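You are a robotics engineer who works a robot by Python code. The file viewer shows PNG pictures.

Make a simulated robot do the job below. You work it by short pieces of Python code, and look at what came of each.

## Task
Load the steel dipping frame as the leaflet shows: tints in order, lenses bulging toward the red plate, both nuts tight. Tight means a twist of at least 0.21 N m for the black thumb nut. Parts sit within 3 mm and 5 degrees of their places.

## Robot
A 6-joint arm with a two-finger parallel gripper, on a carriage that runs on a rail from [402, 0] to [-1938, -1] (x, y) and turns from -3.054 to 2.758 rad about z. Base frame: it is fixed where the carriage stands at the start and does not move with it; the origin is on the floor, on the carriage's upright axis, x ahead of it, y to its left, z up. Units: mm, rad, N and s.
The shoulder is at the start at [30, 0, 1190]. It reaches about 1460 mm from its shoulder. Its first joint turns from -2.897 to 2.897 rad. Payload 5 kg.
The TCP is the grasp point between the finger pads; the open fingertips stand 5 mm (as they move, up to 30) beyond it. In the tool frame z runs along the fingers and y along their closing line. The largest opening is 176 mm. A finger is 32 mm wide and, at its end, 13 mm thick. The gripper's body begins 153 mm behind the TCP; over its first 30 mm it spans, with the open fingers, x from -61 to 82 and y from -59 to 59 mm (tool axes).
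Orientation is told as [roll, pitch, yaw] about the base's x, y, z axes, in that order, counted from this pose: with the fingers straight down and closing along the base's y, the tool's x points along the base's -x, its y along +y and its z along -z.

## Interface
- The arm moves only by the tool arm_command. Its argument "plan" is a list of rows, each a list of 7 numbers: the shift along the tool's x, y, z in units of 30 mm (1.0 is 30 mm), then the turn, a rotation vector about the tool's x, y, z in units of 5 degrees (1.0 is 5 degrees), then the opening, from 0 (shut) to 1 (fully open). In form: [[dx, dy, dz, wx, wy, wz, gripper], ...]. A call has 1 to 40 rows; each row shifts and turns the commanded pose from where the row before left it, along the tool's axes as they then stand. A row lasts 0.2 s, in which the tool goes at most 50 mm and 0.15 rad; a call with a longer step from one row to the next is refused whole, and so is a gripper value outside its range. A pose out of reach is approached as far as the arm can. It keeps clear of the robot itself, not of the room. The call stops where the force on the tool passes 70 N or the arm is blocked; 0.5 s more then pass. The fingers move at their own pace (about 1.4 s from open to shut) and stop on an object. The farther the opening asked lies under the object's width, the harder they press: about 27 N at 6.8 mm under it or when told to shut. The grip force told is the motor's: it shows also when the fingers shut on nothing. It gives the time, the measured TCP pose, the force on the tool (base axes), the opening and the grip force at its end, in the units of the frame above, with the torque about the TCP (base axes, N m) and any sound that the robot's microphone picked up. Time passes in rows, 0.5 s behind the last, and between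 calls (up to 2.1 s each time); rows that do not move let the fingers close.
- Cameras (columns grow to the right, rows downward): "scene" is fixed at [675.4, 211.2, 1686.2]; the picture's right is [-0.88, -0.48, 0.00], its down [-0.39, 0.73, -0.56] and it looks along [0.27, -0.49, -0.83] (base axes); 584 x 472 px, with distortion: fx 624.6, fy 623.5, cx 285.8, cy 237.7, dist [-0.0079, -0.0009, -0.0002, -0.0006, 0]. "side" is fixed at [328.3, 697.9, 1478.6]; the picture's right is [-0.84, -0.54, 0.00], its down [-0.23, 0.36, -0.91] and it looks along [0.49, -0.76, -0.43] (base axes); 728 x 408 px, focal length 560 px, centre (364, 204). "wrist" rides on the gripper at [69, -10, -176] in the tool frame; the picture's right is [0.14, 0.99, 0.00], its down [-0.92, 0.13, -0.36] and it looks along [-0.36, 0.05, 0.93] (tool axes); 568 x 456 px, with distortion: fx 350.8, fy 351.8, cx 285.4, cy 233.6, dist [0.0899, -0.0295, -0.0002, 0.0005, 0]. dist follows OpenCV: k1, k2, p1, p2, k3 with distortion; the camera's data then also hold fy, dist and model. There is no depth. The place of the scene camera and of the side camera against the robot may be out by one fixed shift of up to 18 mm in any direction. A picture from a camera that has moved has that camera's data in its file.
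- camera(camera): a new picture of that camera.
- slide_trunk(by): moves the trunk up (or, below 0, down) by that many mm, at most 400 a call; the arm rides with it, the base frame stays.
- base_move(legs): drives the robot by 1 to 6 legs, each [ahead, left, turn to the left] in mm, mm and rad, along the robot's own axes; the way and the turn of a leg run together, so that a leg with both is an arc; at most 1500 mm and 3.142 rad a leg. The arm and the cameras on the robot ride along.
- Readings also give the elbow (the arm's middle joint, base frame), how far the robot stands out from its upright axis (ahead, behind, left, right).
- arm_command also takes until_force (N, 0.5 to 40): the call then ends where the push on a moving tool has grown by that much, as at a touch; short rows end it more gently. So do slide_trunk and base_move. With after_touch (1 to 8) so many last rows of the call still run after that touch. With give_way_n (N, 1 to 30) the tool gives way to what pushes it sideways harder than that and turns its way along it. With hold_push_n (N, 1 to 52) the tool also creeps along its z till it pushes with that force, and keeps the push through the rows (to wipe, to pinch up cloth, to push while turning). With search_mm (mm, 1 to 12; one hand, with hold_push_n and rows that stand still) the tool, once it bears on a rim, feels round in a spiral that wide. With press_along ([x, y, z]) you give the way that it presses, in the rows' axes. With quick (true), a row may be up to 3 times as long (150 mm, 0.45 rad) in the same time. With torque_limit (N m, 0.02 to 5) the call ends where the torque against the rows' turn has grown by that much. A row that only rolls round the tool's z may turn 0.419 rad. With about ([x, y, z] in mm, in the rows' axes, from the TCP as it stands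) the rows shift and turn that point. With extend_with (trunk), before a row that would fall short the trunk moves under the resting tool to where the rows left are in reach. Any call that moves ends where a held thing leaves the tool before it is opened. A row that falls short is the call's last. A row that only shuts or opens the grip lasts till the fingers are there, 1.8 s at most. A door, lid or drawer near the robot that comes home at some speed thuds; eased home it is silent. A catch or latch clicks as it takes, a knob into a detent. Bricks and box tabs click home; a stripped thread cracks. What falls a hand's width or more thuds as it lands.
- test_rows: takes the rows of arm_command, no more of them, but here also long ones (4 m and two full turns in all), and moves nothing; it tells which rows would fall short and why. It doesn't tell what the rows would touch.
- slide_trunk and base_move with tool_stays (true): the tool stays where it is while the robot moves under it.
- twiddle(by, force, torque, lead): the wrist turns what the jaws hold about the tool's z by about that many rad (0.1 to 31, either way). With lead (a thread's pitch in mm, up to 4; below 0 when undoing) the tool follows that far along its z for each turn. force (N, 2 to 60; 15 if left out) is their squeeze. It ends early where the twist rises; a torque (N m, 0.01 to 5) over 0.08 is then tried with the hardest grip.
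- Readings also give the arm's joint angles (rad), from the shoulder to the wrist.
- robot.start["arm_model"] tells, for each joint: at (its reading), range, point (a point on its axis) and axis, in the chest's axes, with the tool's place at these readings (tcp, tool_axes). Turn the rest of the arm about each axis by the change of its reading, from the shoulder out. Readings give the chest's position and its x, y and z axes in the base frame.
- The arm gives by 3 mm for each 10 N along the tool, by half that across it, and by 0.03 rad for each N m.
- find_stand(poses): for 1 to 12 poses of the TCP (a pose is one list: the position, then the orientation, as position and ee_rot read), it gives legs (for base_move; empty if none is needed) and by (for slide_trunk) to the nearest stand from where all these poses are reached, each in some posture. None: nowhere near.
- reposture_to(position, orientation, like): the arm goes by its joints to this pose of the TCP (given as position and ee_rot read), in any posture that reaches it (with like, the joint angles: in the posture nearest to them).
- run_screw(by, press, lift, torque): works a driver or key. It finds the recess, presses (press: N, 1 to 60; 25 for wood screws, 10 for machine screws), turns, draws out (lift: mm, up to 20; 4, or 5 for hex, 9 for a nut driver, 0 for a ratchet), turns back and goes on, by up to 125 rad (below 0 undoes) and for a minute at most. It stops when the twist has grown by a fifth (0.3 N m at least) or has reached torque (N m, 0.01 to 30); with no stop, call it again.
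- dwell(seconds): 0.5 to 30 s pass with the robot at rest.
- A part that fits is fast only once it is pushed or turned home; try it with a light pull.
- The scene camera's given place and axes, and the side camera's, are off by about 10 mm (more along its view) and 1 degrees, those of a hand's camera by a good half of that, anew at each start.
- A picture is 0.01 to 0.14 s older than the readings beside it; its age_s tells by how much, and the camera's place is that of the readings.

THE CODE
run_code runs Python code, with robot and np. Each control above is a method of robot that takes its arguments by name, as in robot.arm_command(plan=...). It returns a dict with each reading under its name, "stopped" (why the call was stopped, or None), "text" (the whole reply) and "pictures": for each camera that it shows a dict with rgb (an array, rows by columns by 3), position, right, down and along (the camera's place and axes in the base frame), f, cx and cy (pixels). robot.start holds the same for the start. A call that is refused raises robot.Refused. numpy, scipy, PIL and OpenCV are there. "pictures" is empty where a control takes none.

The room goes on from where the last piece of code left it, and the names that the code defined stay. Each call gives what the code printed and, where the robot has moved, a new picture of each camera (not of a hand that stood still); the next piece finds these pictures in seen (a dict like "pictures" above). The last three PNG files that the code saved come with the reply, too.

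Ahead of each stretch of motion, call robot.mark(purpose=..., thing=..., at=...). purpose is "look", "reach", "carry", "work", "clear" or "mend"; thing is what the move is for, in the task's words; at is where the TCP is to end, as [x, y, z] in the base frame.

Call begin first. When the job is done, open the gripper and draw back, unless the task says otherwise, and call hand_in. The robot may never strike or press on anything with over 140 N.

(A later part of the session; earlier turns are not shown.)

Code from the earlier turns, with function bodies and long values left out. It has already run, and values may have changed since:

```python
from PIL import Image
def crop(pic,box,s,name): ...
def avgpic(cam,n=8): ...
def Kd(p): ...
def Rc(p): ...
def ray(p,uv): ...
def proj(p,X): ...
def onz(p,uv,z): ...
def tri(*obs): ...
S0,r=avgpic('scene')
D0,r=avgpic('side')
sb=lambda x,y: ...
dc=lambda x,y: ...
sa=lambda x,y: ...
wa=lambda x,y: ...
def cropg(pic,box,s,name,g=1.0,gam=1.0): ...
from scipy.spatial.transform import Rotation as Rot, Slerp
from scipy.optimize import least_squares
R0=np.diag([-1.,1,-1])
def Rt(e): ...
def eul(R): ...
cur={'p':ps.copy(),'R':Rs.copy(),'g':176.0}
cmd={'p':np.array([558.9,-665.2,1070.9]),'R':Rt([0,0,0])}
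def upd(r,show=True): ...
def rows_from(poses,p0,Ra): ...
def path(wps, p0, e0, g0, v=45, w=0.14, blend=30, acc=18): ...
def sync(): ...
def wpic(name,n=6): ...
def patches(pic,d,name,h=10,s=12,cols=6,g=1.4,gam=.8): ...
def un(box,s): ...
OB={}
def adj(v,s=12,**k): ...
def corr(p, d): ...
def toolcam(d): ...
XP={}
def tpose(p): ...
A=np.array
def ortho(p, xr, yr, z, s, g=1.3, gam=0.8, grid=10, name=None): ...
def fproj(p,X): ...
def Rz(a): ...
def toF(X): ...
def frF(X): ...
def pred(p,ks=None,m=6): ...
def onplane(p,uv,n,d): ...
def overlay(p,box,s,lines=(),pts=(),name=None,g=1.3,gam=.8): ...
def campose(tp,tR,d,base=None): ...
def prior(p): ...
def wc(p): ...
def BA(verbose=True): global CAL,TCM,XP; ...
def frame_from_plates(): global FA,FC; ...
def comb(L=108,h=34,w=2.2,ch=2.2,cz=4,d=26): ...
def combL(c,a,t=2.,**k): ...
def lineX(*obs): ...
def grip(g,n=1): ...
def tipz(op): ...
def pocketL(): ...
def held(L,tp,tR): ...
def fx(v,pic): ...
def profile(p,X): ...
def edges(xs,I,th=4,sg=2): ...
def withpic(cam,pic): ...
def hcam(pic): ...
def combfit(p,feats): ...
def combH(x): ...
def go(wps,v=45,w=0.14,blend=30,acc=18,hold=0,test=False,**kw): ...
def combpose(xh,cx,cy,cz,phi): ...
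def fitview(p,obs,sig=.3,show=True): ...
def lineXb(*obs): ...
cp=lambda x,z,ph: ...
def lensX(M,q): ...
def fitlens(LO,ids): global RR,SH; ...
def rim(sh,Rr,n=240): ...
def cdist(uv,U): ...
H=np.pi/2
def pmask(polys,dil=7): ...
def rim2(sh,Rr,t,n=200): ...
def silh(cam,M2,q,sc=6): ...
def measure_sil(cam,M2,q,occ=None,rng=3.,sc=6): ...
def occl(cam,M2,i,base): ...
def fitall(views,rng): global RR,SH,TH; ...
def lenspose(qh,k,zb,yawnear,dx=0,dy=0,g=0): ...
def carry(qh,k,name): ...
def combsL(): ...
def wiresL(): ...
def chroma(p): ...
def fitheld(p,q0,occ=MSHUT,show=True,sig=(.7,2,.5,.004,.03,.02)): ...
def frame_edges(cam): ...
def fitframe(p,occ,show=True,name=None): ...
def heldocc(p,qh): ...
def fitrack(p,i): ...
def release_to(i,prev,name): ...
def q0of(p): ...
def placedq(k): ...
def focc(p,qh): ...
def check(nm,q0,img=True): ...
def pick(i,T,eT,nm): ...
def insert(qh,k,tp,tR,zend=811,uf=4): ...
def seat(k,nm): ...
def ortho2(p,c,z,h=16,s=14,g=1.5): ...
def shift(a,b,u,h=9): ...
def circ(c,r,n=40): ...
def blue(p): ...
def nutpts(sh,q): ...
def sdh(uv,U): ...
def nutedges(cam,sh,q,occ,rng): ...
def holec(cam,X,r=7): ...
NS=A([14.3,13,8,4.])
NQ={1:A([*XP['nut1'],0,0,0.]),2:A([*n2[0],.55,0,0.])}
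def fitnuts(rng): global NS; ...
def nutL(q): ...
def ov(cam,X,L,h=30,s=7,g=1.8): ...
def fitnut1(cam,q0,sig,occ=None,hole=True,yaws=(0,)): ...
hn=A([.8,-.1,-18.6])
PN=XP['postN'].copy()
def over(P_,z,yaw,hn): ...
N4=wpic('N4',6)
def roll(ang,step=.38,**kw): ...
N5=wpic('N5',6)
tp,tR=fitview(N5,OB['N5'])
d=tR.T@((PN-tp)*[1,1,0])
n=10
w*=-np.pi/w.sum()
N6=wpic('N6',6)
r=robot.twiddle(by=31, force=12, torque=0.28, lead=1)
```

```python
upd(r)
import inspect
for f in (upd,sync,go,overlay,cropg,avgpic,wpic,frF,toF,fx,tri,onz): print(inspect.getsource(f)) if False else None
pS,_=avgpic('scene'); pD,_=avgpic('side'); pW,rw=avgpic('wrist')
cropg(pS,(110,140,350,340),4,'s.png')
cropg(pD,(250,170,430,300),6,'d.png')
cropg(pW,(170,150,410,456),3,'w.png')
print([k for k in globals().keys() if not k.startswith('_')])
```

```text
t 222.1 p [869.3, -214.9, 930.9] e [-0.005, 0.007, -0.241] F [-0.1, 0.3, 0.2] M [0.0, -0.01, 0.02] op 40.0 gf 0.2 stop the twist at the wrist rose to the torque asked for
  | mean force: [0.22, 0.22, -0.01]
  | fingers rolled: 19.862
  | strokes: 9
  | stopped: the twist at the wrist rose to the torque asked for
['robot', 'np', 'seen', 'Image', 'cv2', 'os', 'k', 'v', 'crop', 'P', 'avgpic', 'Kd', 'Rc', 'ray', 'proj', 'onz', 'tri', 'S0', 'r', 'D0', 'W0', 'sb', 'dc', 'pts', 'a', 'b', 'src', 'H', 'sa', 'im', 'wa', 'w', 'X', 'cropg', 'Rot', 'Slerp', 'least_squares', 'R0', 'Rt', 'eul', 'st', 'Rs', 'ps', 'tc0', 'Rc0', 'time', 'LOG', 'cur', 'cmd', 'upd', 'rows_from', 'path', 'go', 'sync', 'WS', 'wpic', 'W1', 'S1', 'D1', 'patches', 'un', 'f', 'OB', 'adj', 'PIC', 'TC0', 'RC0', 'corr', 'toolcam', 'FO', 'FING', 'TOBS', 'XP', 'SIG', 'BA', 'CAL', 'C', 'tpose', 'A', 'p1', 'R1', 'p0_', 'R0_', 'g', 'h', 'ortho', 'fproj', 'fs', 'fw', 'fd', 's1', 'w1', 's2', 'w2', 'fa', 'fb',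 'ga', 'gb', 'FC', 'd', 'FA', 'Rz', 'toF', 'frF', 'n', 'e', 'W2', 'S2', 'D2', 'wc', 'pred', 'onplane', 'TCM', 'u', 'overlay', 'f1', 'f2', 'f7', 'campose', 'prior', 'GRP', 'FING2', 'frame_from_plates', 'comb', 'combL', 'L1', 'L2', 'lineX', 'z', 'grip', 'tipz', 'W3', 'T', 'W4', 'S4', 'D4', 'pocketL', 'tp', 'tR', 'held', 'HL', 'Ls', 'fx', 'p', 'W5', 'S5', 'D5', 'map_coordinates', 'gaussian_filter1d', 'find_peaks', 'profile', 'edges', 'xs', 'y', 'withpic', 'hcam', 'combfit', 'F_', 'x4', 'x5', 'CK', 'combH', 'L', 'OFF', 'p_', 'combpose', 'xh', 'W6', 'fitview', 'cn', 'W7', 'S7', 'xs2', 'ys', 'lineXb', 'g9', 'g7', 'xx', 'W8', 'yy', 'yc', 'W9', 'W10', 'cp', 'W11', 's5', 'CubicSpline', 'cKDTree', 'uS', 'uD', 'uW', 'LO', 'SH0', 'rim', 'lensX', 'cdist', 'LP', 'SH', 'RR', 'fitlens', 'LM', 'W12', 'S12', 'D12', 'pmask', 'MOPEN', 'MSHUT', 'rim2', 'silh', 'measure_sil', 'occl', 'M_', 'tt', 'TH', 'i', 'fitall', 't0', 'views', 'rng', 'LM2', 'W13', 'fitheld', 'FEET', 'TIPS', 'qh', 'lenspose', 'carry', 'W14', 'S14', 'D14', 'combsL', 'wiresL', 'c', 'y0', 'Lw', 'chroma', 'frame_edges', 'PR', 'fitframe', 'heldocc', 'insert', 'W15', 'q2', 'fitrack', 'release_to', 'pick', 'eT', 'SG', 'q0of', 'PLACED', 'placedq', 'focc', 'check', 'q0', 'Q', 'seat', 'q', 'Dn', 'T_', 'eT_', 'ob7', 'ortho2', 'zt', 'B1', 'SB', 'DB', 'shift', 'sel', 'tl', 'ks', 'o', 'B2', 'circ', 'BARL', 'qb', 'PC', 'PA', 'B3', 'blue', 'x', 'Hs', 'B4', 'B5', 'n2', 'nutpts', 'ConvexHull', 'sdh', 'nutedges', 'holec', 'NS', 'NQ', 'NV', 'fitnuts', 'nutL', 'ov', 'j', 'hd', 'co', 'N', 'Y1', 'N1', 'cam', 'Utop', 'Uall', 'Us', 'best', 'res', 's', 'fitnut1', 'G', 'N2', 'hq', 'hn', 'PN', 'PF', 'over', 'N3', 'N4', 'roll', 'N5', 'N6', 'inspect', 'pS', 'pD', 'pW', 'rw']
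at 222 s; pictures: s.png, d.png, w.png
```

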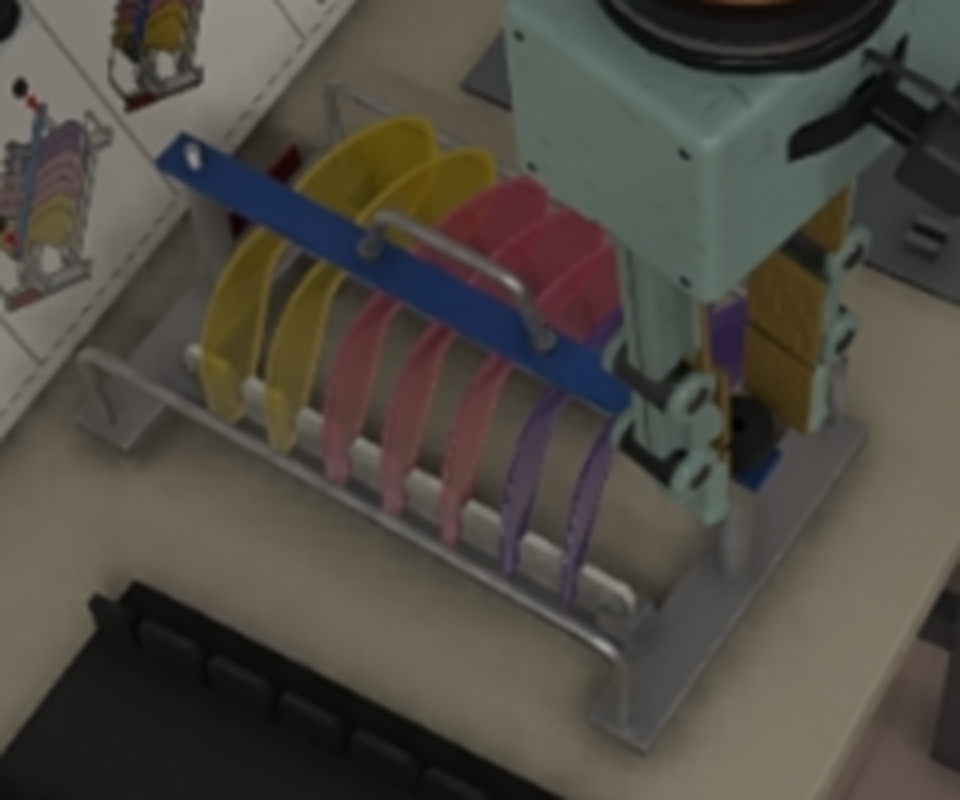

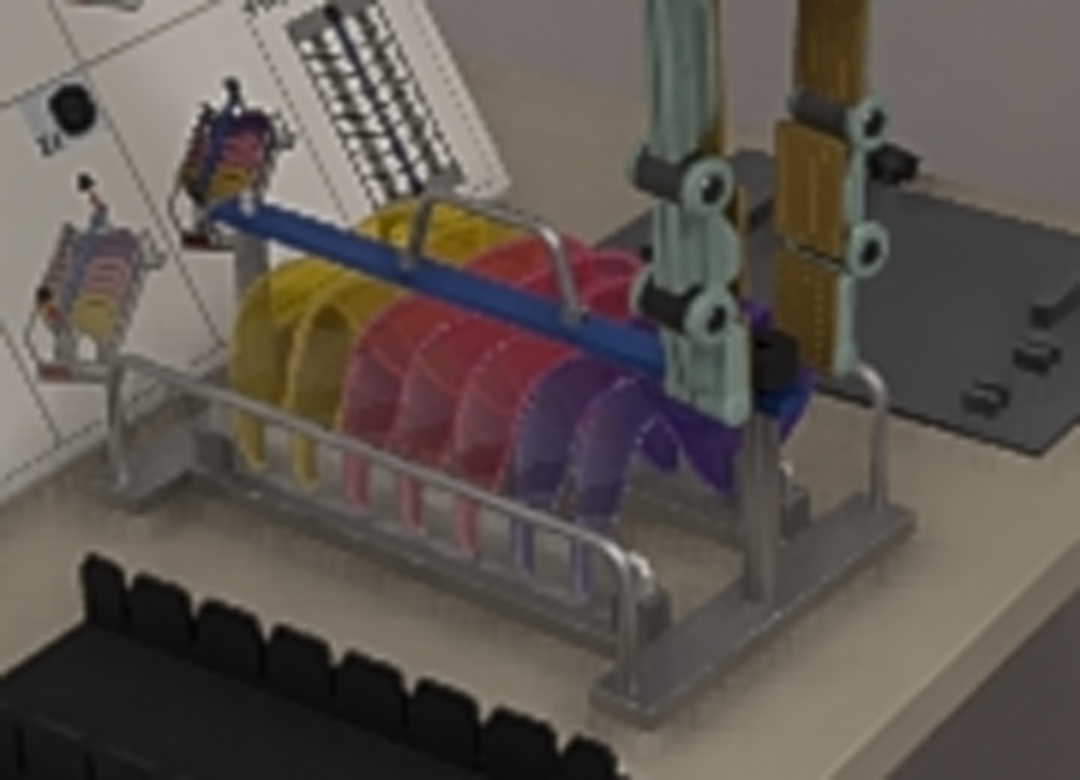

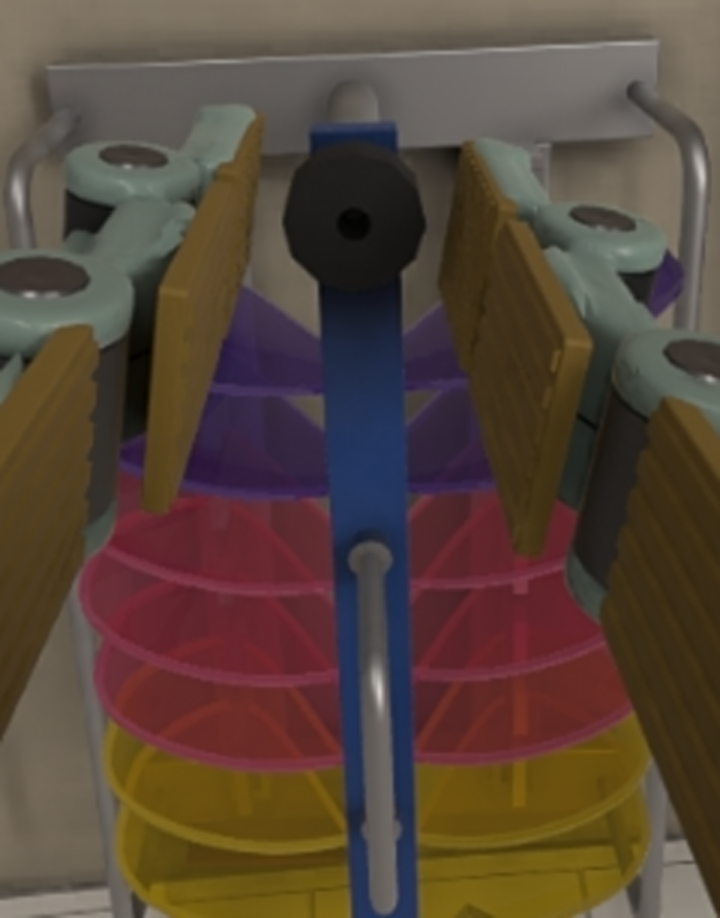

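```python
print(XP)
print(type(N6), list(N6.keys()) if isinstance(N6,dict) else None)
print(OB.keys())
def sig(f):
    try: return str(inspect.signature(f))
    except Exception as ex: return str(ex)
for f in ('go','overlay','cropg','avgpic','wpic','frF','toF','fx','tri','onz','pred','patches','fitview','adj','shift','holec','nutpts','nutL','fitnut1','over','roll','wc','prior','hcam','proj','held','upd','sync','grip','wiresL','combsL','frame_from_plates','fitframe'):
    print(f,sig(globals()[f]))
cS=fx('S',pS); cD=fx('D',pD)
for k in ('frNL','frNR','plFLout','plFLin','plNLin','postF'):
    for nm,c,p0,p1_ in (('S',cS,S0,pS),('D',cD,D0,pD)):
        uv=proj(c,A(XP[k]))
        try: print(k,nm,np.round(uv,1),np.round(shift(p0,p1_,np.ravel(uv)),2))
        except Exception as ex: print(k,nm,ex)
```

```text
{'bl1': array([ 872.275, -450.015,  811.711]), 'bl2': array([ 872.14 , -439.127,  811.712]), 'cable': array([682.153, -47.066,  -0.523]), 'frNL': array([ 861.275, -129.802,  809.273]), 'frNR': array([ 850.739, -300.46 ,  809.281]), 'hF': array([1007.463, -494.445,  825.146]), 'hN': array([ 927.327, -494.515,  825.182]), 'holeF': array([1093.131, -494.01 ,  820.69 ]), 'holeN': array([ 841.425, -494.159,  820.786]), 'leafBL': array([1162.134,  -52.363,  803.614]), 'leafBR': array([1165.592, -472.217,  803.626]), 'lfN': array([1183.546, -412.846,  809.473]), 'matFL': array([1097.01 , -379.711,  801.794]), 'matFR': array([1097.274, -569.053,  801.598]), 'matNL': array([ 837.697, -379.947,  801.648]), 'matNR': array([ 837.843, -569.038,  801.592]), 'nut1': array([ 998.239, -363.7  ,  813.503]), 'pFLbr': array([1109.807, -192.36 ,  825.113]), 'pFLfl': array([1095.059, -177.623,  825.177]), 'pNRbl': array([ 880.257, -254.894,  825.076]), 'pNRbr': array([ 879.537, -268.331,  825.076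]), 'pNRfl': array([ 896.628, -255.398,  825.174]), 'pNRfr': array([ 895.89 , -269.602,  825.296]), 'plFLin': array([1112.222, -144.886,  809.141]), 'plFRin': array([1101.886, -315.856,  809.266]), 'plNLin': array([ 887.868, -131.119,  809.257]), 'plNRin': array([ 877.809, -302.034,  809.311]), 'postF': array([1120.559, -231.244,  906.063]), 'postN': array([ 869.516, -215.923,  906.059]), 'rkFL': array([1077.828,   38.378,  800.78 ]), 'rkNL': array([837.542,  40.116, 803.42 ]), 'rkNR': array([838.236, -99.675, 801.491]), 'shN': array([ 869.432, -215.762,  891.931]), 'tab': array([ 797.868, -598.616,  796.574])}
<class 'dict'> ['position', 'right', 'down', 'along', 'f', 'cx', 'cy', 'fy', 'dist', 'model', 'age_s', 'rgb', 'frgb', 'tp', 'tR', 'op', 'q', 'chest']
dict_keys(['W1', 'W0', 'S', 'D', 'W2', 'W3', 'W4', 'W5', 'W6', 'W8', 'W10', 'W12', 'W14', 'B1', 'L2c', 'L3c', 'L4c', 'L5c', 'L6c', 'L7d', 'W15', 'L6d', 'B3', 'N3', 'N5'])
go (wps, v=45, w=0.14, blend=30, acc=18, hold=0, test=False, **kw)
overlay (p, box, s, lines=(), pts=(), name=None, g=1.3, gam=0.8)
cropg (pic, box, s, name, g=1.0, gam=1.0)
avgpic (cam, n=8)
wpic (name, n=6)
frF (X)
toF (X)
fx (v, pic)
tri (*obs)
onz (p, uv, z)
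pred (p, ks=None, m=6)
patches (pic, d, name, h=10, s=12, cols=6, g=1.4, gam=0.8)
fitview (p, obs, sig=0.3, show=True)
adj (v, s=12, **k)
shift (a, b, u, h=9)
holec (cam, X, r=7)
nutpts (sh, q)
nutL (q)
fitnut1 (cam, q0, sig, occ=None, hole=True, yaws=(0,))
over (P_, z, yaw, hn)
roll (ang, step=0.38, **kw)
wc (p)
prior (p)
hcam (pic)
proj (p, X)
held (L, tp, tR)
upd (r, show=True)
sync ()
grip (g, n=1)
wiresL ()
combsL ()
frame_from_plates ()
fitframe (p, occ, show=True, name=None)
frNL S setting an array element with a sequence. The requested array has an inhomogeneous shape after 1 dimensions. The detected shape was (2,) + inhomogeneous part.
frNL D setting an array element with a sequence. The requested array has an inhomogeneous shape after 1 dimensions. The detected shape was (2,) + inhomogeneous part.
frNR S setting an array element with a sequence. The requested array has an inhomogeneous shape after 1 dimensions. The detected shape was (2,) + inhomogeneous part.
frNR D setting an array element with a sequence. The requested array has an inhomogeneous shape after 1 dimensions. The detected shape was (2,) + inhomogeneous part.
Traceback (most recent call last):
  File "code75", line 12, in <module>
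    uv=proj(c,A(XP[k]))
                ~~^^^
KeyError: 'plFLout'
at 222 s; pictures: none, as the robot has not moved
```

```python
FL=[A([XP['frNL'],XP['frNR'],XP['plNRin'],XP['plNLin'],XP['frNL']]),A([XP['plFLin'],XP['plFRin']])]+list(wiresL())
overlay(cS,(110,140,350,340),4,FL,pts=[XP['postF'],XP['postN']],name='s.png')
overlay(cD,(250,170,430,300),6,FL,pts=[XP['postF'],XP['postN']],name='d.png')
N7=wpic('N7')
overlay(prior(N7),(120,130,460,456),3,FL+[A([XP['matNL'],XP['matFL']]),A([XP['matNL'],XP['matNR']])],pts=[XP['postF'],XP['postN']],name='w.png')
```

```text
Traceback (most recent call last):
  File "code76", line 5, in <module>
    overlay(prior(N7),(120,130,460,456),3,FL+[A([XP['matNL'],XP['matFL']]),A([XP['matNL'],XP['matNR']])],pts=[XP['postF'],XP['postN']],name='w.png')
    ~~~~~~~^^^^^^^^^^^^^^^^^^^^^^^^^^^^^^^^^^^^^^^^^^^^^^^^^^^^^^^^^^^^^^^^^^^^^^^^^^^^^^^^^^^^^^^^^^^^^^^^^^^^^^^^^^^^^^^^^^^^^^^^^^^^^^^^^^^^^^^^^
  File "code11", line 10, in overlay
    t=np.ascontiguousarray(cropg(p,box,s,None,g,gam))
                           ~~~~~^^^^^^^^^^^^^^^^^^^^
  File "code3", line 14, in cropg
    a=pic.get('frgb',pic['rgb']).astype(np.float32)[box[1]:box[3],box[0]:box[2]]
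      ^^^^^^^
AttributeError: 'tuple' object has no attribute 'get'
at 222 s; pictures: s.png, d.png
```

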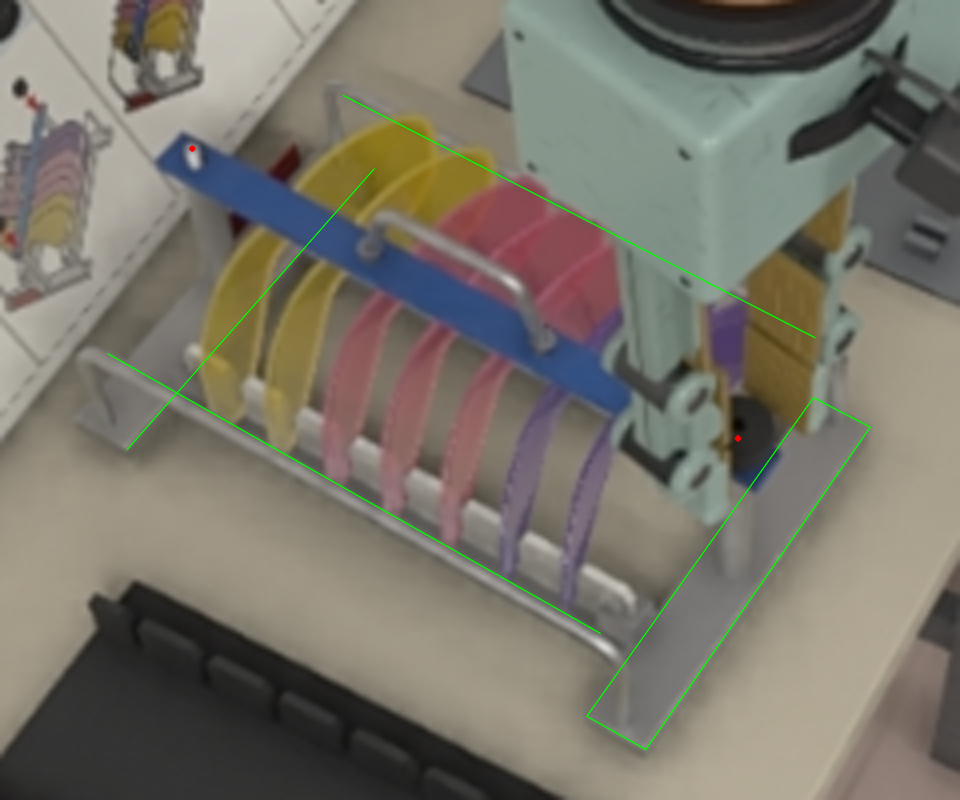

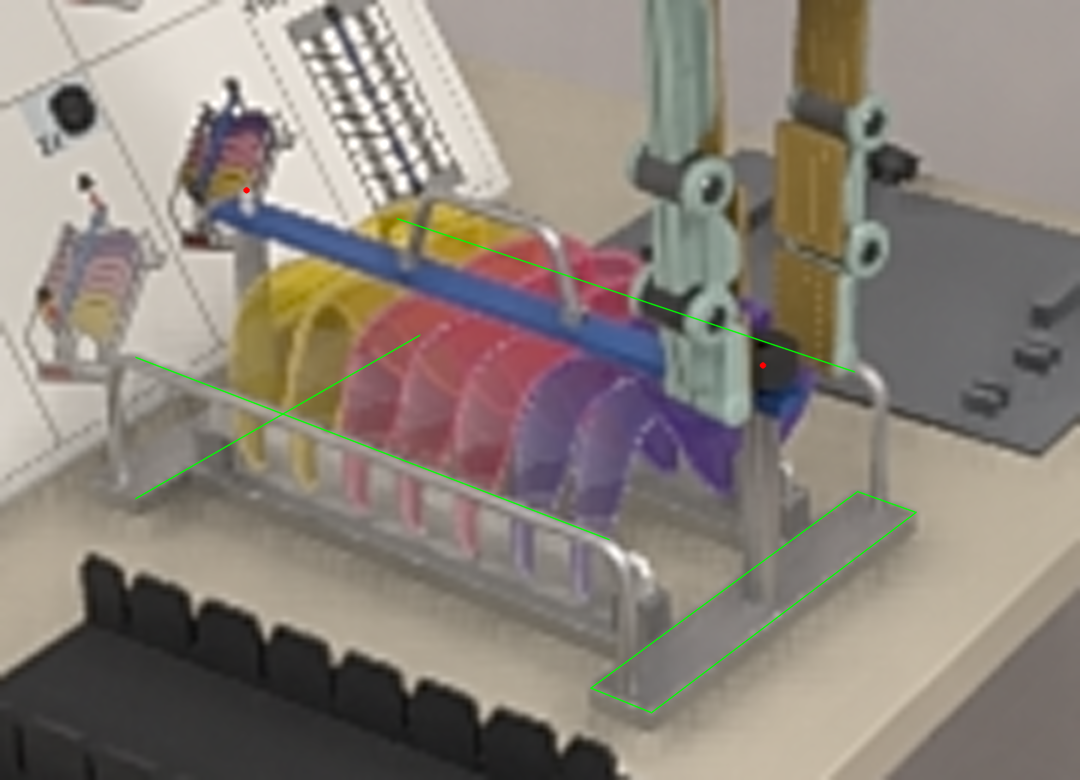

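```python
cw=wc(N7)
OB['N7']=pred(N7,['frNL','frNR','matNL','rkNR','bl1','bl2','matFL'])
print(OB['N7'])
patches(N7,OB['N7'],'p.png',h=12,s=10)
print(NS, NQ)
q=A([869.5,-215.9,913,0,0,0.2])
overlay(cw,(240,180,340,270),9,nutL(q),pts=[q[:3]],name='w.png',g=2.2)
overlay(cD,(355,215,400,255),20,nutL(q),pts=[q[:3]],name='d.png',g=2.0)
```

```text
{'bl1': (np.float64(11.610170322160684), np.float64(214.19743598903236)), 'bl2': (np.float64(24.718909922068008), np.float64(212.83678822054955)), 'frNL': (np.float64(388.7308274928403), np.float64(163.41211552962017)), 'frNR': (np.float64(184.3319778308525), np.float64(172.037588838335)), 'matFL': (np.float64(159.05458996025084), np.float64(400.8640834565982)), 'matNL': (np.float64(89.09219035852317), np.float64(163.57007998068838)), 'rkNR': (np.float64(424.07727681594565), np.float64(129.13007883779244))}
[13.932 11.112  7.468  4.943] {1: array([1068.359, -337.017,  813.7  ,    0.   ,    0.   ,    0.238]), 2: array([1019.788, -580.58 ,  814.146,    0.698,    0.017,    0.168])}
at 222 s; pictures: p.png, w.png, d.png
```

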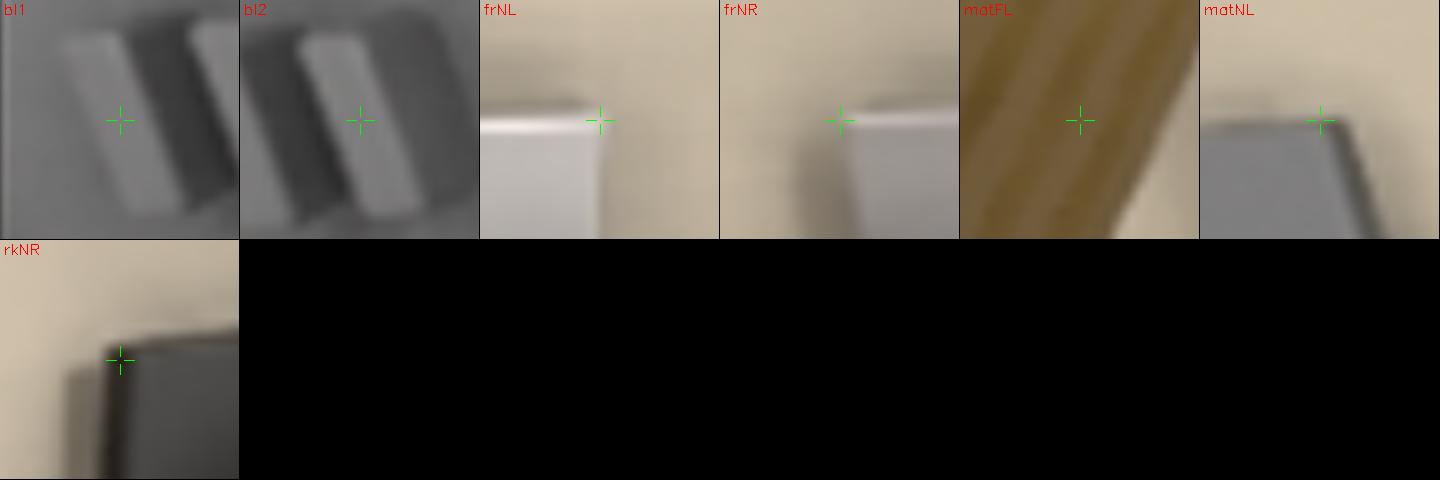

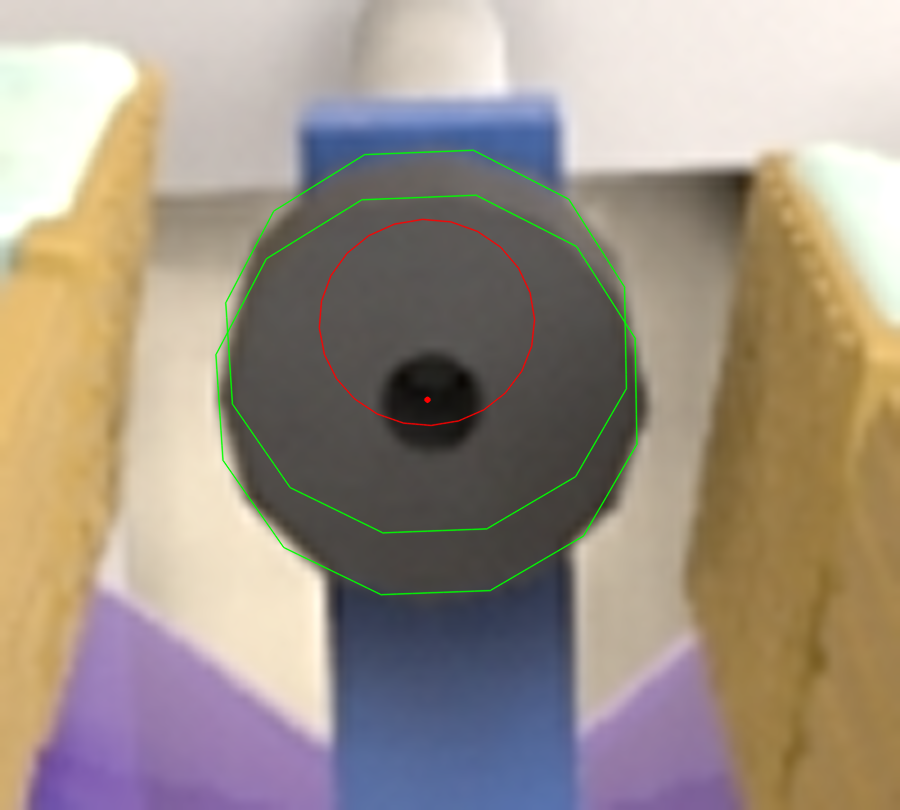

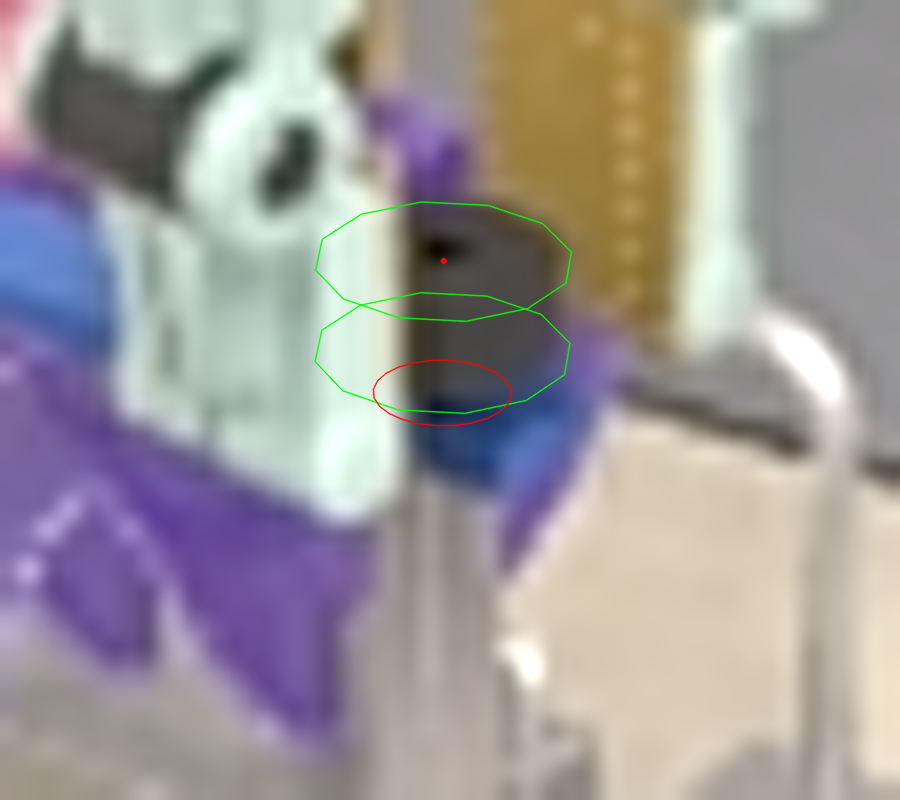

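```python
cmd['e']=A([0,0,-0.241]); sync(); cur['g']=40
print(cmd,cur)
overlay(cD,(380,182,420,212),22,nutL(NQ[2]),pts=[NQ[2][:3]],name='d.png',g=2.0)
overlay(fx('D',D0),(380,182,420,212),22,nutL(NQ[2]),pts=[NQ[2][:3]],name='d0.png',g=2.0)
def nutR(q): return Rot.from_rotvec([q[3],q[4],0]).as_matrix()
def grasp2(q,depth=7.2,u=2.0,back=0.0):
    Rn=nutR(q); ax=Rn[:,2]
    # flat normal nearest to base x
    fl=(q[5]+np.pi/12+np.pi/12)%(np.pi/6)-np.pi/12
    yaw=H+fl
    Rh=Rn@Rz(yaw)
    Rtool=Rh@R0
    up=A([0,0,1.])-ax*ax[2]; up/=np.linalg.norm(up)
    p=q[:3]+ax*(28.3-depth+back)+Rh[:,0]*u
    return p,Rtool,fl
pg,Rg,fl=grasp2(NQ[2]); print(pg,eul(Rg),fl, np.round(Rg,3))
print(np.round(Rt(eul(Rg))-Rg,4).max(), np.round(Rt([0,0,0.3])-Rz(0.3)@R0,4).max())
pp,_,_=grasp2(NQ[2],back=40)
poses=[list(pg)+list(eul(Rg)),list(pp)+list(eul(Rg)),[1120.6,-231.2,985,0,0,2.6],[1120.6,-231.2,931,0,0,0]]
r_=robot.find_stand(poses=[[float(x) for x in p] for p in poses]); print(r_['text'] if isinstance(r_,dict) else r_)
print(robot.start['arm_model'])
# cabinet
print(onz(cS,(519,414),0), onz(cS,(560,290),0))
```

```text
{'p': array([ 869.3, -214.9,  930.9]), 'R': array([[-1.,  0.,  0.],
       [ 0.,  1.,  0.],
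       [ 0.,  0., -1.]]), 'e': array([-0.005,  0.007, -0.241])} {'p': array([ 869.3, -214.9,  930.9]), 'R': array([[-0.971,  0.239, -0.008],
       [ 0.239,  0.971, -0.003],
       [ 0.007, -0.005, -1.   ]]), 'g': 40, 'r': {'stopped': 'the twist at the wrist rose to the torque asked for', 'text': 'time: 222.1\nposition: [869.3, -214.9, 930.9]\nee_rot: [-0.005, 0.007, -0.241]\ncontact_force: [-0.1, 0.3, 0.2]\nmean force: [0.22, 0.22, -0.01]\nmoment: [0.0, -0.01, 0.02]\nopening: 40.0\ngrip_force: 0.2\njoint angles: [0.25, 0.857, 0.0, 1.55, -0.007, 0.744, -0.002]\nelbow: [532.1, -126.8, 1582.3]\ntrunk travel left (down, up): [-157.0, 193.0]\nrobot x, y, heading: [-2.3, -2.6, -0.001]\nstands out: [938.0, 2168.0, 355.0, 282.0]\nchest position: [-0.0, -0.7, 1190.3]\nchest axes: [[1.0, 0.0, 0.0], [0.0, 1.0, 0.0], [0.0, 0.0, 1.0]]\nfingers rolled: 19.862\nstrokes: 9\nstopped: the twist at the wrist rose to the torque asked for', 'time': 222.1, 'position': [869.3, -214.9, 930.9], 'ee_rot': [-0.005, 0.007, -0.241], 'contact_force': [-0.1, 0.3, 0.2], 'mean force': [0.22, 0.22, -0.01], 'moment': [0.0, -0.01, 0.02], 'opening': 40.0, 'grip_force': 0.2, 'joint angles': [0.25, 0.857, 0.0, 1.55, -0.007, 0.744, -0.002], 'elbow': [532.1, -126.8, 1582.3], 'trunk travel left (down, up)': [-157.0, 193.0], 'robot x, y, heading': [-2.3, -2.6, -0.001], 'stands out': [938.0, 2168.0, 355.0, 282.0], 'chest position': [-0.0, -0.7, 1190.3], 'chest axes': [[1.0, 0.0, 0.0], [0.0, 1.0, 0.0], [0.0, 0.0, 1.0]], 'fingers rolled': 19.862, 'strokes': 9, 'pictures': {}}}
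[1020.319 -592.609  831.588] [ 0.099 -0.692  1.441] -0.09396530735021597 [[-0.1   -0.995 -0.016]
 [-0.763  0.066  0.642]
 [-0.638  0.076 -0.766]]
-0.0 0.0
legs: [[397.9, 0.2, 0.0]]
by: 0.0
{'at': [0.89902, 0.69796, 0.0, 1.53833, 0.0, 0.9053, -0.89902], 'range': [[-2.86234, 2.86234], [-1.46608, 2.05949], [0.0, 0.0], [0.03491, 2.56563], [-2.86234, 2.86234], [-2.00713, 2.00713], [-3.00197, 3.00197]], 'point': [[30.0, 0.0, -178.0], [30.0, 0.0, 0.0], [107.9, -98.0, 149.3], [311.3, -353.8, 468.8], [402.3, -468.2, 411.2], [558.9, -665.1, 213.7], [558.9, -665.1, 143.7]], 'axis': [[0.0, 0.0, -1.0], [0.7827, 0.6224, 0.0], [0.0, 0.0, 0.0], [0.7827, 0.6224, 0.0], [0.4896, -0.6157, -0.6174], [0.7827, 0.6224, -0.0001], [0.0, -0.0001, -1.0]], 'slides': [False, False, False, False, False, False, False], 'tcp': [558.9, -665.2, -119.3], 'tool_axes': [[-1.0, -0.0001, 0.0], [-0.0001, 1.0, -0.0001], [0.0, -0.0001, -1.0]]}
[ 331.423 -545.056    0.   ] [ 334.916 -977.527    0.   ]
at 222 s; pictures: scene, wrist, side, d.png, d0.png
```

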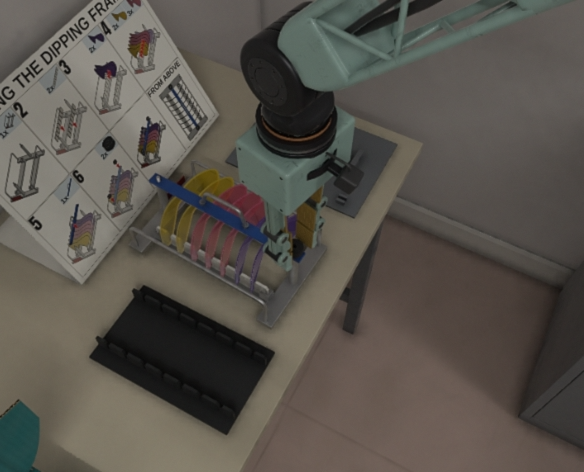

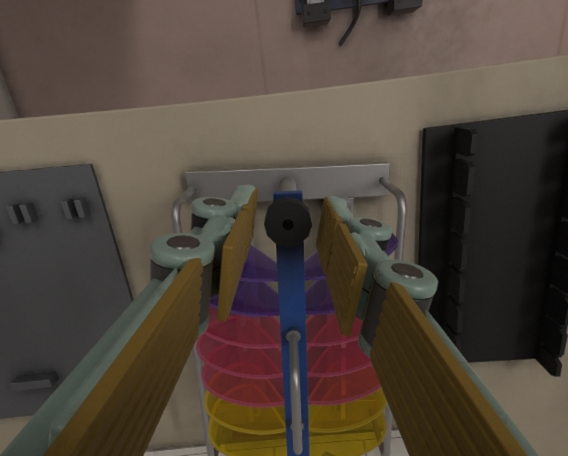

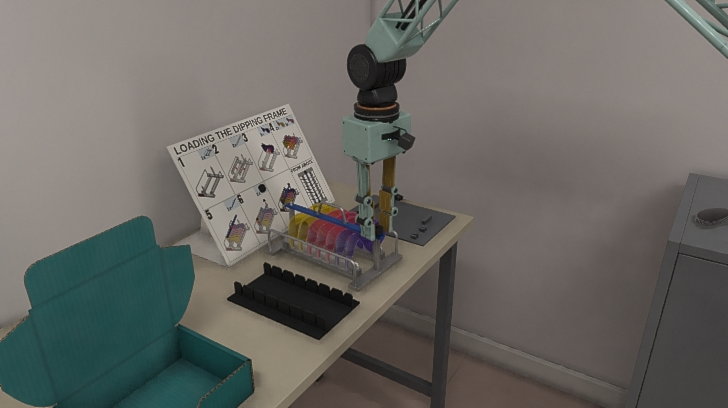

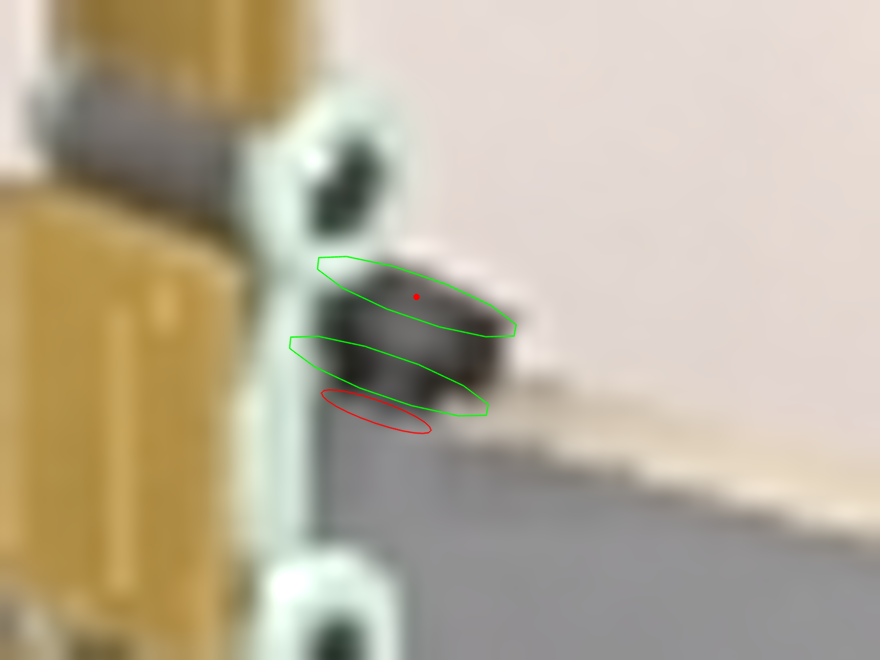

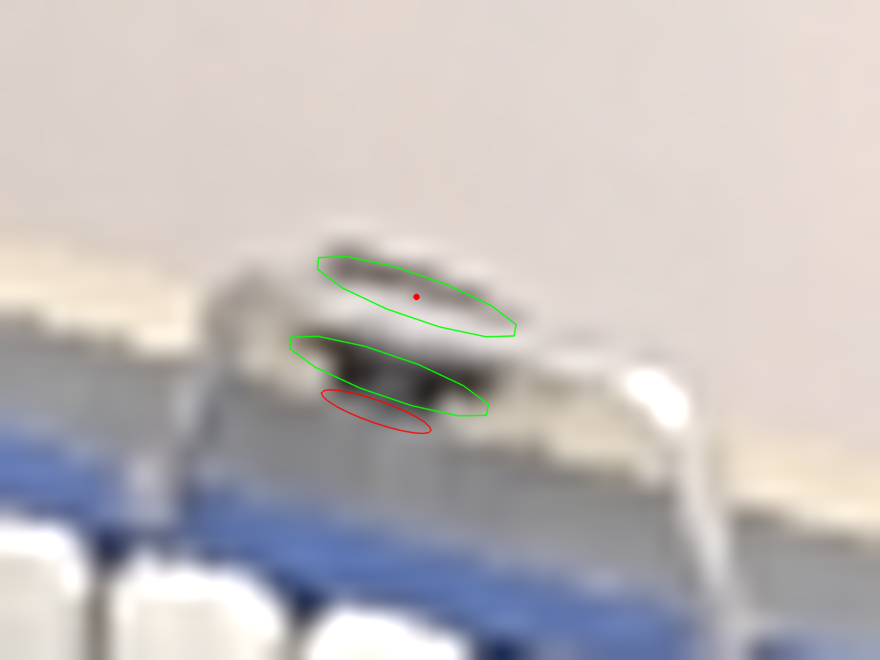

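```python
AM=robot.start['arm_model']
def fk(q,chest):
    R=np.eye(3); t=np.zeros(3); pts=[]
    for i in range(7):
        ax=A(AM['axis'][i],float); p=A(AM['point'][i],float)
        pts.append(R@p+t+chest)
        if np.linalg.norm(ax)<.5: continue
        Ri=Rot.from_rotvec(ax/np.linalg.norm(ax)*(q[i]-AM['at'][i])).as_matrix()
        t=t+R@(p-Ri@p); R=R@Ri
    return R@A(AM['tcp'])+t+chest, R@A(AM['tool_axes']).T, pts
def ik(p,R,chest,q0):
    idx=[0,1,3,4,5,6]
    def f(x):
        q=np.zeros(7); q[idx]=x
        a,b,_=fk(q,chest); return np.r_[(a-p)/100,Rot.from_matrix(b@R.T).as_rotvec()]
    s=least_squares(f,A(q0)[idx]); q=np.zeros(7); q[idx]=s.x; return q,s.cost
qn=cur['r']['joint angles']
print(fk(qn,A([0,0,1190.]))[0])
for bx in (300,340,380):
    ch=A([bx,0,1190.]); q_=qn
    print('base',bx)
    for nm,p_,R_ in (('lift',A([869,-215,980.]),Rt([0,0,-.24])),('mid',A([950,-450,960.]),Rot.from_rotvec([.35,0,0]).as_matrix()@Rt([0,0,.7])),('pre',pp,Rg),('grasp',pg,Rg),('mid',A([1080,-400,990.]),Rot.from_rotvec([.35,0,0]).as_matrix()@Rt([0,0,2.])),('far',A([1120,-231,980.]),Rt([0,0,2.55]))):
        q_,c_=ik(p_,R_,ch,q_); print('  ',nm,np.round(q_,2),round(c_,6),np.round(fk(q_,ch)[2][3]),np.round(fk(q_,ch)[2][5]))
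```

```text
[ 868.746 -215.851  929.354]
base 300
   lift [ 0.38  0.52  0.    2.24  0.    0.39 -0.14] 0.0 [ 666. -134. 1732.] [ 869. -215. 1313.]
   mid [ 0.74  0.81  0.    1.63  0.31  0.96 -1.65] 0.0 [ 701. -338. 1605.] [ 950. -564. 1273.]
   pre [ 0.87  1.35  0.    0.68  0.41  1.68 -2.43] 0.0 [ 743. -494. 1287.] [1026. -832. 1117.]
   grasp [ 0.86  1.34  0.    0.79  0.42  1.59 -2.46] 0.0 [ 749. -486. 1298.] [1025. -807. 1087.]
   mid [ 0.6   0.87  0.    1.42  0.33  1.08 -2.79] 0.0 [ 762. -296. 1577.] [1080. -514. 1303.]
   far [ 0.28  0.75  0.    1.66  0.    0.73 -2.83] 0.0 [ 787. -134. 1634.] [1120. -231. 1313.]
base 340
   lift [ 0.41  0.49  0.    2.31  0.    0.34 -0.17] 0.0 [ 687. -137. 1742.] [ 869. -215. 1313.]
   mid [ 0.77  0.78  0.    1.71  0.31  0.92 -1.7 ] 0.0 [ 720. -341. 1620.] [ 950. -564. 1273.]
   pre [ 0.9   1.29  0.    0.84  0.4   1.6  -2.49] 0.0 [ 764. -500. 1328.] [1026. -832. 1117.]
   grasp [ 0.89  1.28  0.    0.93  0.4   1.52 -2.51] 0.0 [ 771. -493. 1332.] [1025. -807. 1087.]
   mid [ 0.63  0.82  0.    1.52  0.33  1.04 -2.83] 0.0 [ 781. -298. 1598.] [1080. -514. 1303.]
   far [ 0.3   0.71  0.    1.76  0.    0.67 -2.85] 0.0 [ 807. -135. 1654.] [1120. -231. 1313.]
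base 380
   lift [ 0.44  0.46  0.    2.39  0.    0.29 -0.2 ] 0.0 [ 709. -140. 1751.] [ 869. -215. 1313.]
   mid [ 0.81  0.75  0.    1.79  0.31  0.89 -1.74] 0.0 [ 739. -344. 1634.] [ 950. -564. 1273.]
   pre [ 0.93  1.24  0.    0.96  0.38  1.54 -2.54] 0.0 [ 784. -506. 1358.] [1026. -832. 1117.]
   grasp [ 0.92  1.24  0.    1.04  0.39  1.47 -2.56] 0.0 [ 791. -500. 1360.] [1025. -807. 1087.]
   mid [ 0.65  0.79  0.    1.61  0.33  0.99 -2.87] 0.0 [ 800. -299. 1617.] [1080. -514. 1303.]
   far [ 0.31  0.67  0.    1.86  0.    0.61 -2.86] 0.0 [ 827. -136. 1671.] [1120. -231. 1313.]
at 222 s; pictures: none, as the robot has not moved
```

```python
robot.mark(purpose="clear", thing="first thumb nut (near post)", at=[869.3,-214.9,980])
go([(A([869.3,-214.9,980.]),A([0,0,-0.241]),40)])
robot.mark(purpose="reach", thing="second thumb nut", at=[float(x) for x in pg])
r=robot.base_move(legs=[[320,0,0]],tool_stays=True); upd(r); print(r['text'])
```

```text
t 223.4 p [869.6, -217.7, 979.9] e [0.0, 0.0, -0.243] F [-0.8, 0.4, 0.0] M [0.04, 0.02, -0.02] op 40.0 gf 0.1 stop None
  | joints allow a turn about the tool's z of: [2.967, -2.967]
  rows 4 cmd [ 869.3 -214.9  980. ] err [ 0.3 -2.8 -0.1] [ 0.     0.    -0.002] q [0.251, 0.803, 0.0, 1.543, 0.0, 0.794, -0.01]
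t 230.4 p [867.6, -214.6, 979.2] e [0.0, 0.0, -0.241] F [0.3, 0.1, 0.2] M [-0.02, -0.05, -0.03] op 40.0 gf 0.1 stop None
time: 230.4
position: [867.6, -214.6, 979.2]
ee_rot: [0.0, 0.0, -0.241]
contact_force: [0.3, 0.1, 0.2]
moment: [-0.02, -0.05, -0.03]
opening: 40.0
grip_force: 0.1
joint angles: [0.394, 0.506, 0.0, 2.276, 0.003, 0.358, -0.155]
elbow: [676.3, -136.3, 1735.6]
trunk travel left (down, up): [-157.0, 193.0]
robot x, y, heading: [316.6, -0.3, 0.002]
stands out: [616.0, 2486.0, 355.0, 283.0]
chest position: [317.6, 0.5, 1190.2]
chest axes: [[1.0, 0.0015, 0.0001], [-0.0015, 1.0, 0.0], [-0.0001, 0.0, 1.0]]
at 230 s; pictures: scene, wrist, side
```

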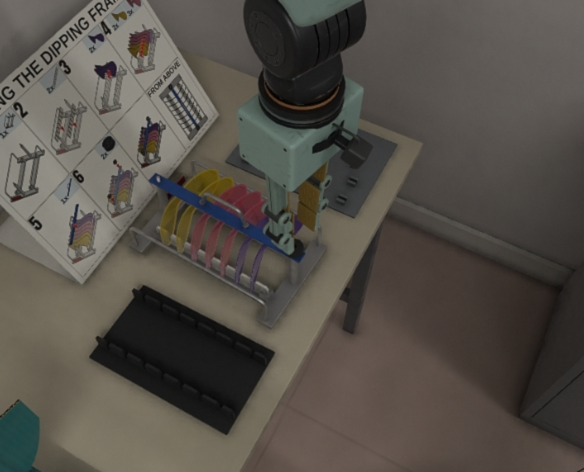

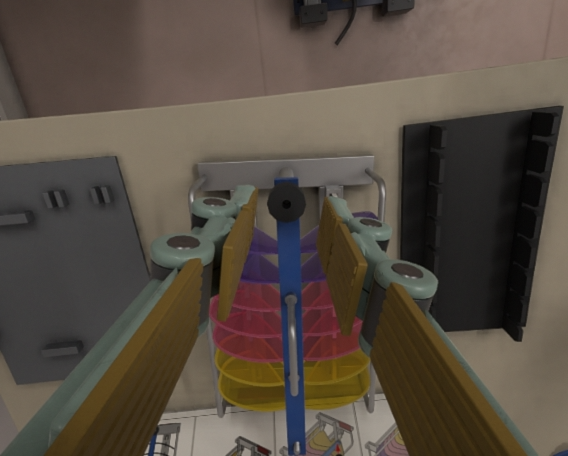

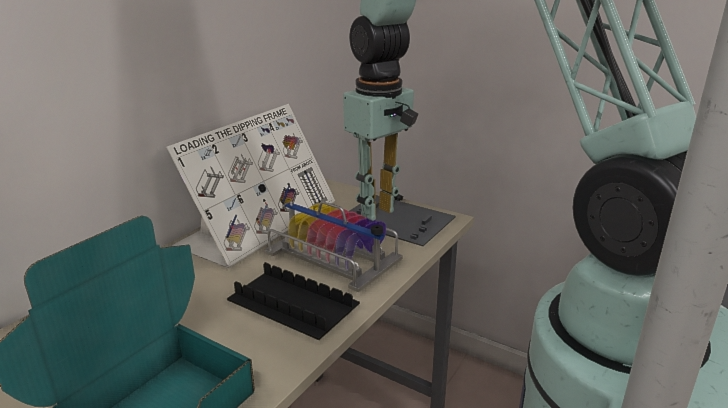

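```python
M1=wpic('M1')
OB['M1']=pred(M1,['frNL','frNR','matNL','matFL','bl1','bl2','plNLin','plNRin','postF'])
patches(M1,OB['M1'],'p.png',h=12,s=10)
print(M1['tp'],eul(M1['tR']),prior(M1)[0])
```

```text
[ 867.6 -214.6  979.2] [ 0.     0.    -0.241] [ 868.532 -214.79   978.494]
at 230 s; pictures: p.png
```

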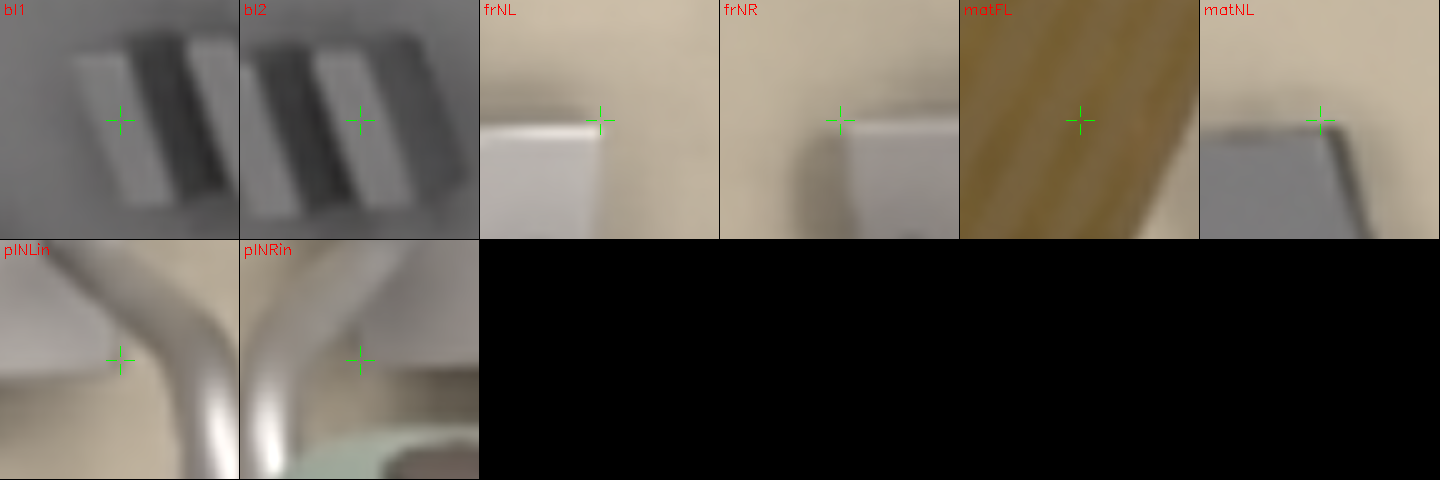

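```python
cmd['p']=A([868.0,-214.9,979.2]); cmd['e']=A([0,0,-0.241]); cur['g']=40
pp,Rg,_=grasp2(NQ[2],back=26); eg=eul(Rg)
pw,_,_=grasp2(NQ[2],back=60); pw=pw+A([0,15,12.])
print(pp,pw,eg)
go([(pw,eg,40),(pp,eg,40)],test=True)
```

```text
[1020.728 -609.313  851.509] [1021.263 -616.156  889.558] [ 0.099 -0.692  1.441]
17 every row is in reach
at 230 s; pictures: scene, wrist, side
```

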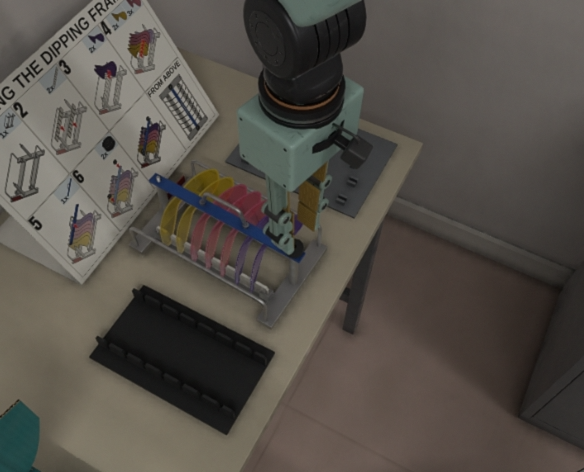

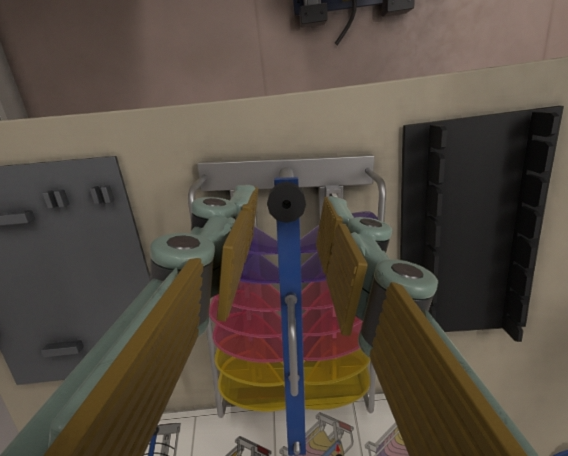

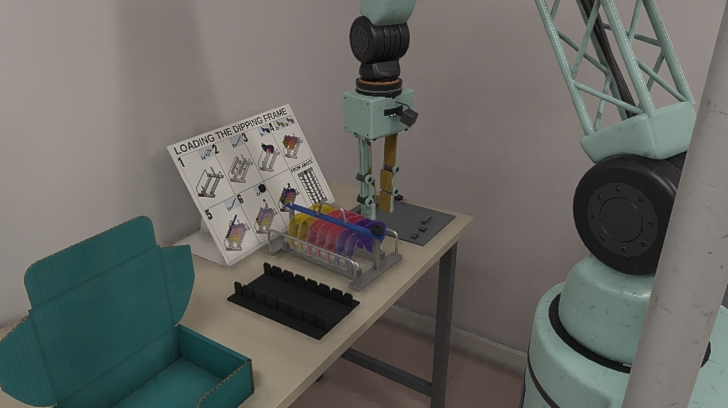

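```python
go([(pw,eg,40),(pp,eg,40)])
M2=wpic('M2')
overlay(wc(M2),(230,150,350,280),8,nutL(NQ[2]),pts=[NQ[2][:3]],name='w.png',g=2.0)
OB['M2']=pred(M2,['frNL','frNR','matNL','matFL','matNR','matFR','bl1','bl2','plNRin','plFRin','tab','leafBR'])
patches(M2,OB['M2'],'p.png',h=12,s=10)
```

```text
t 234.4 p [1019.4, -609.8, 851.3] e [0.096, -0.698, 1.443] F [0.1, 0.7, -0.6] M [0.0, -0.01, 0.02] op 40.0 gf 0.0 stop None
  | joints allow a turn about the tool's z of: [5.411, -0.524]
  rows 17 cmd [1020.728 -609.313  851.509] err [-1.328 -0.487 -0.209] [ 0.006 -0.003  0.   ] q [0.885, 1.323, 0.0, 0.784, 0.412, 1.621, -2.468]
at 234 s; pictures: scene, wrist, side, w.png, p.png
```

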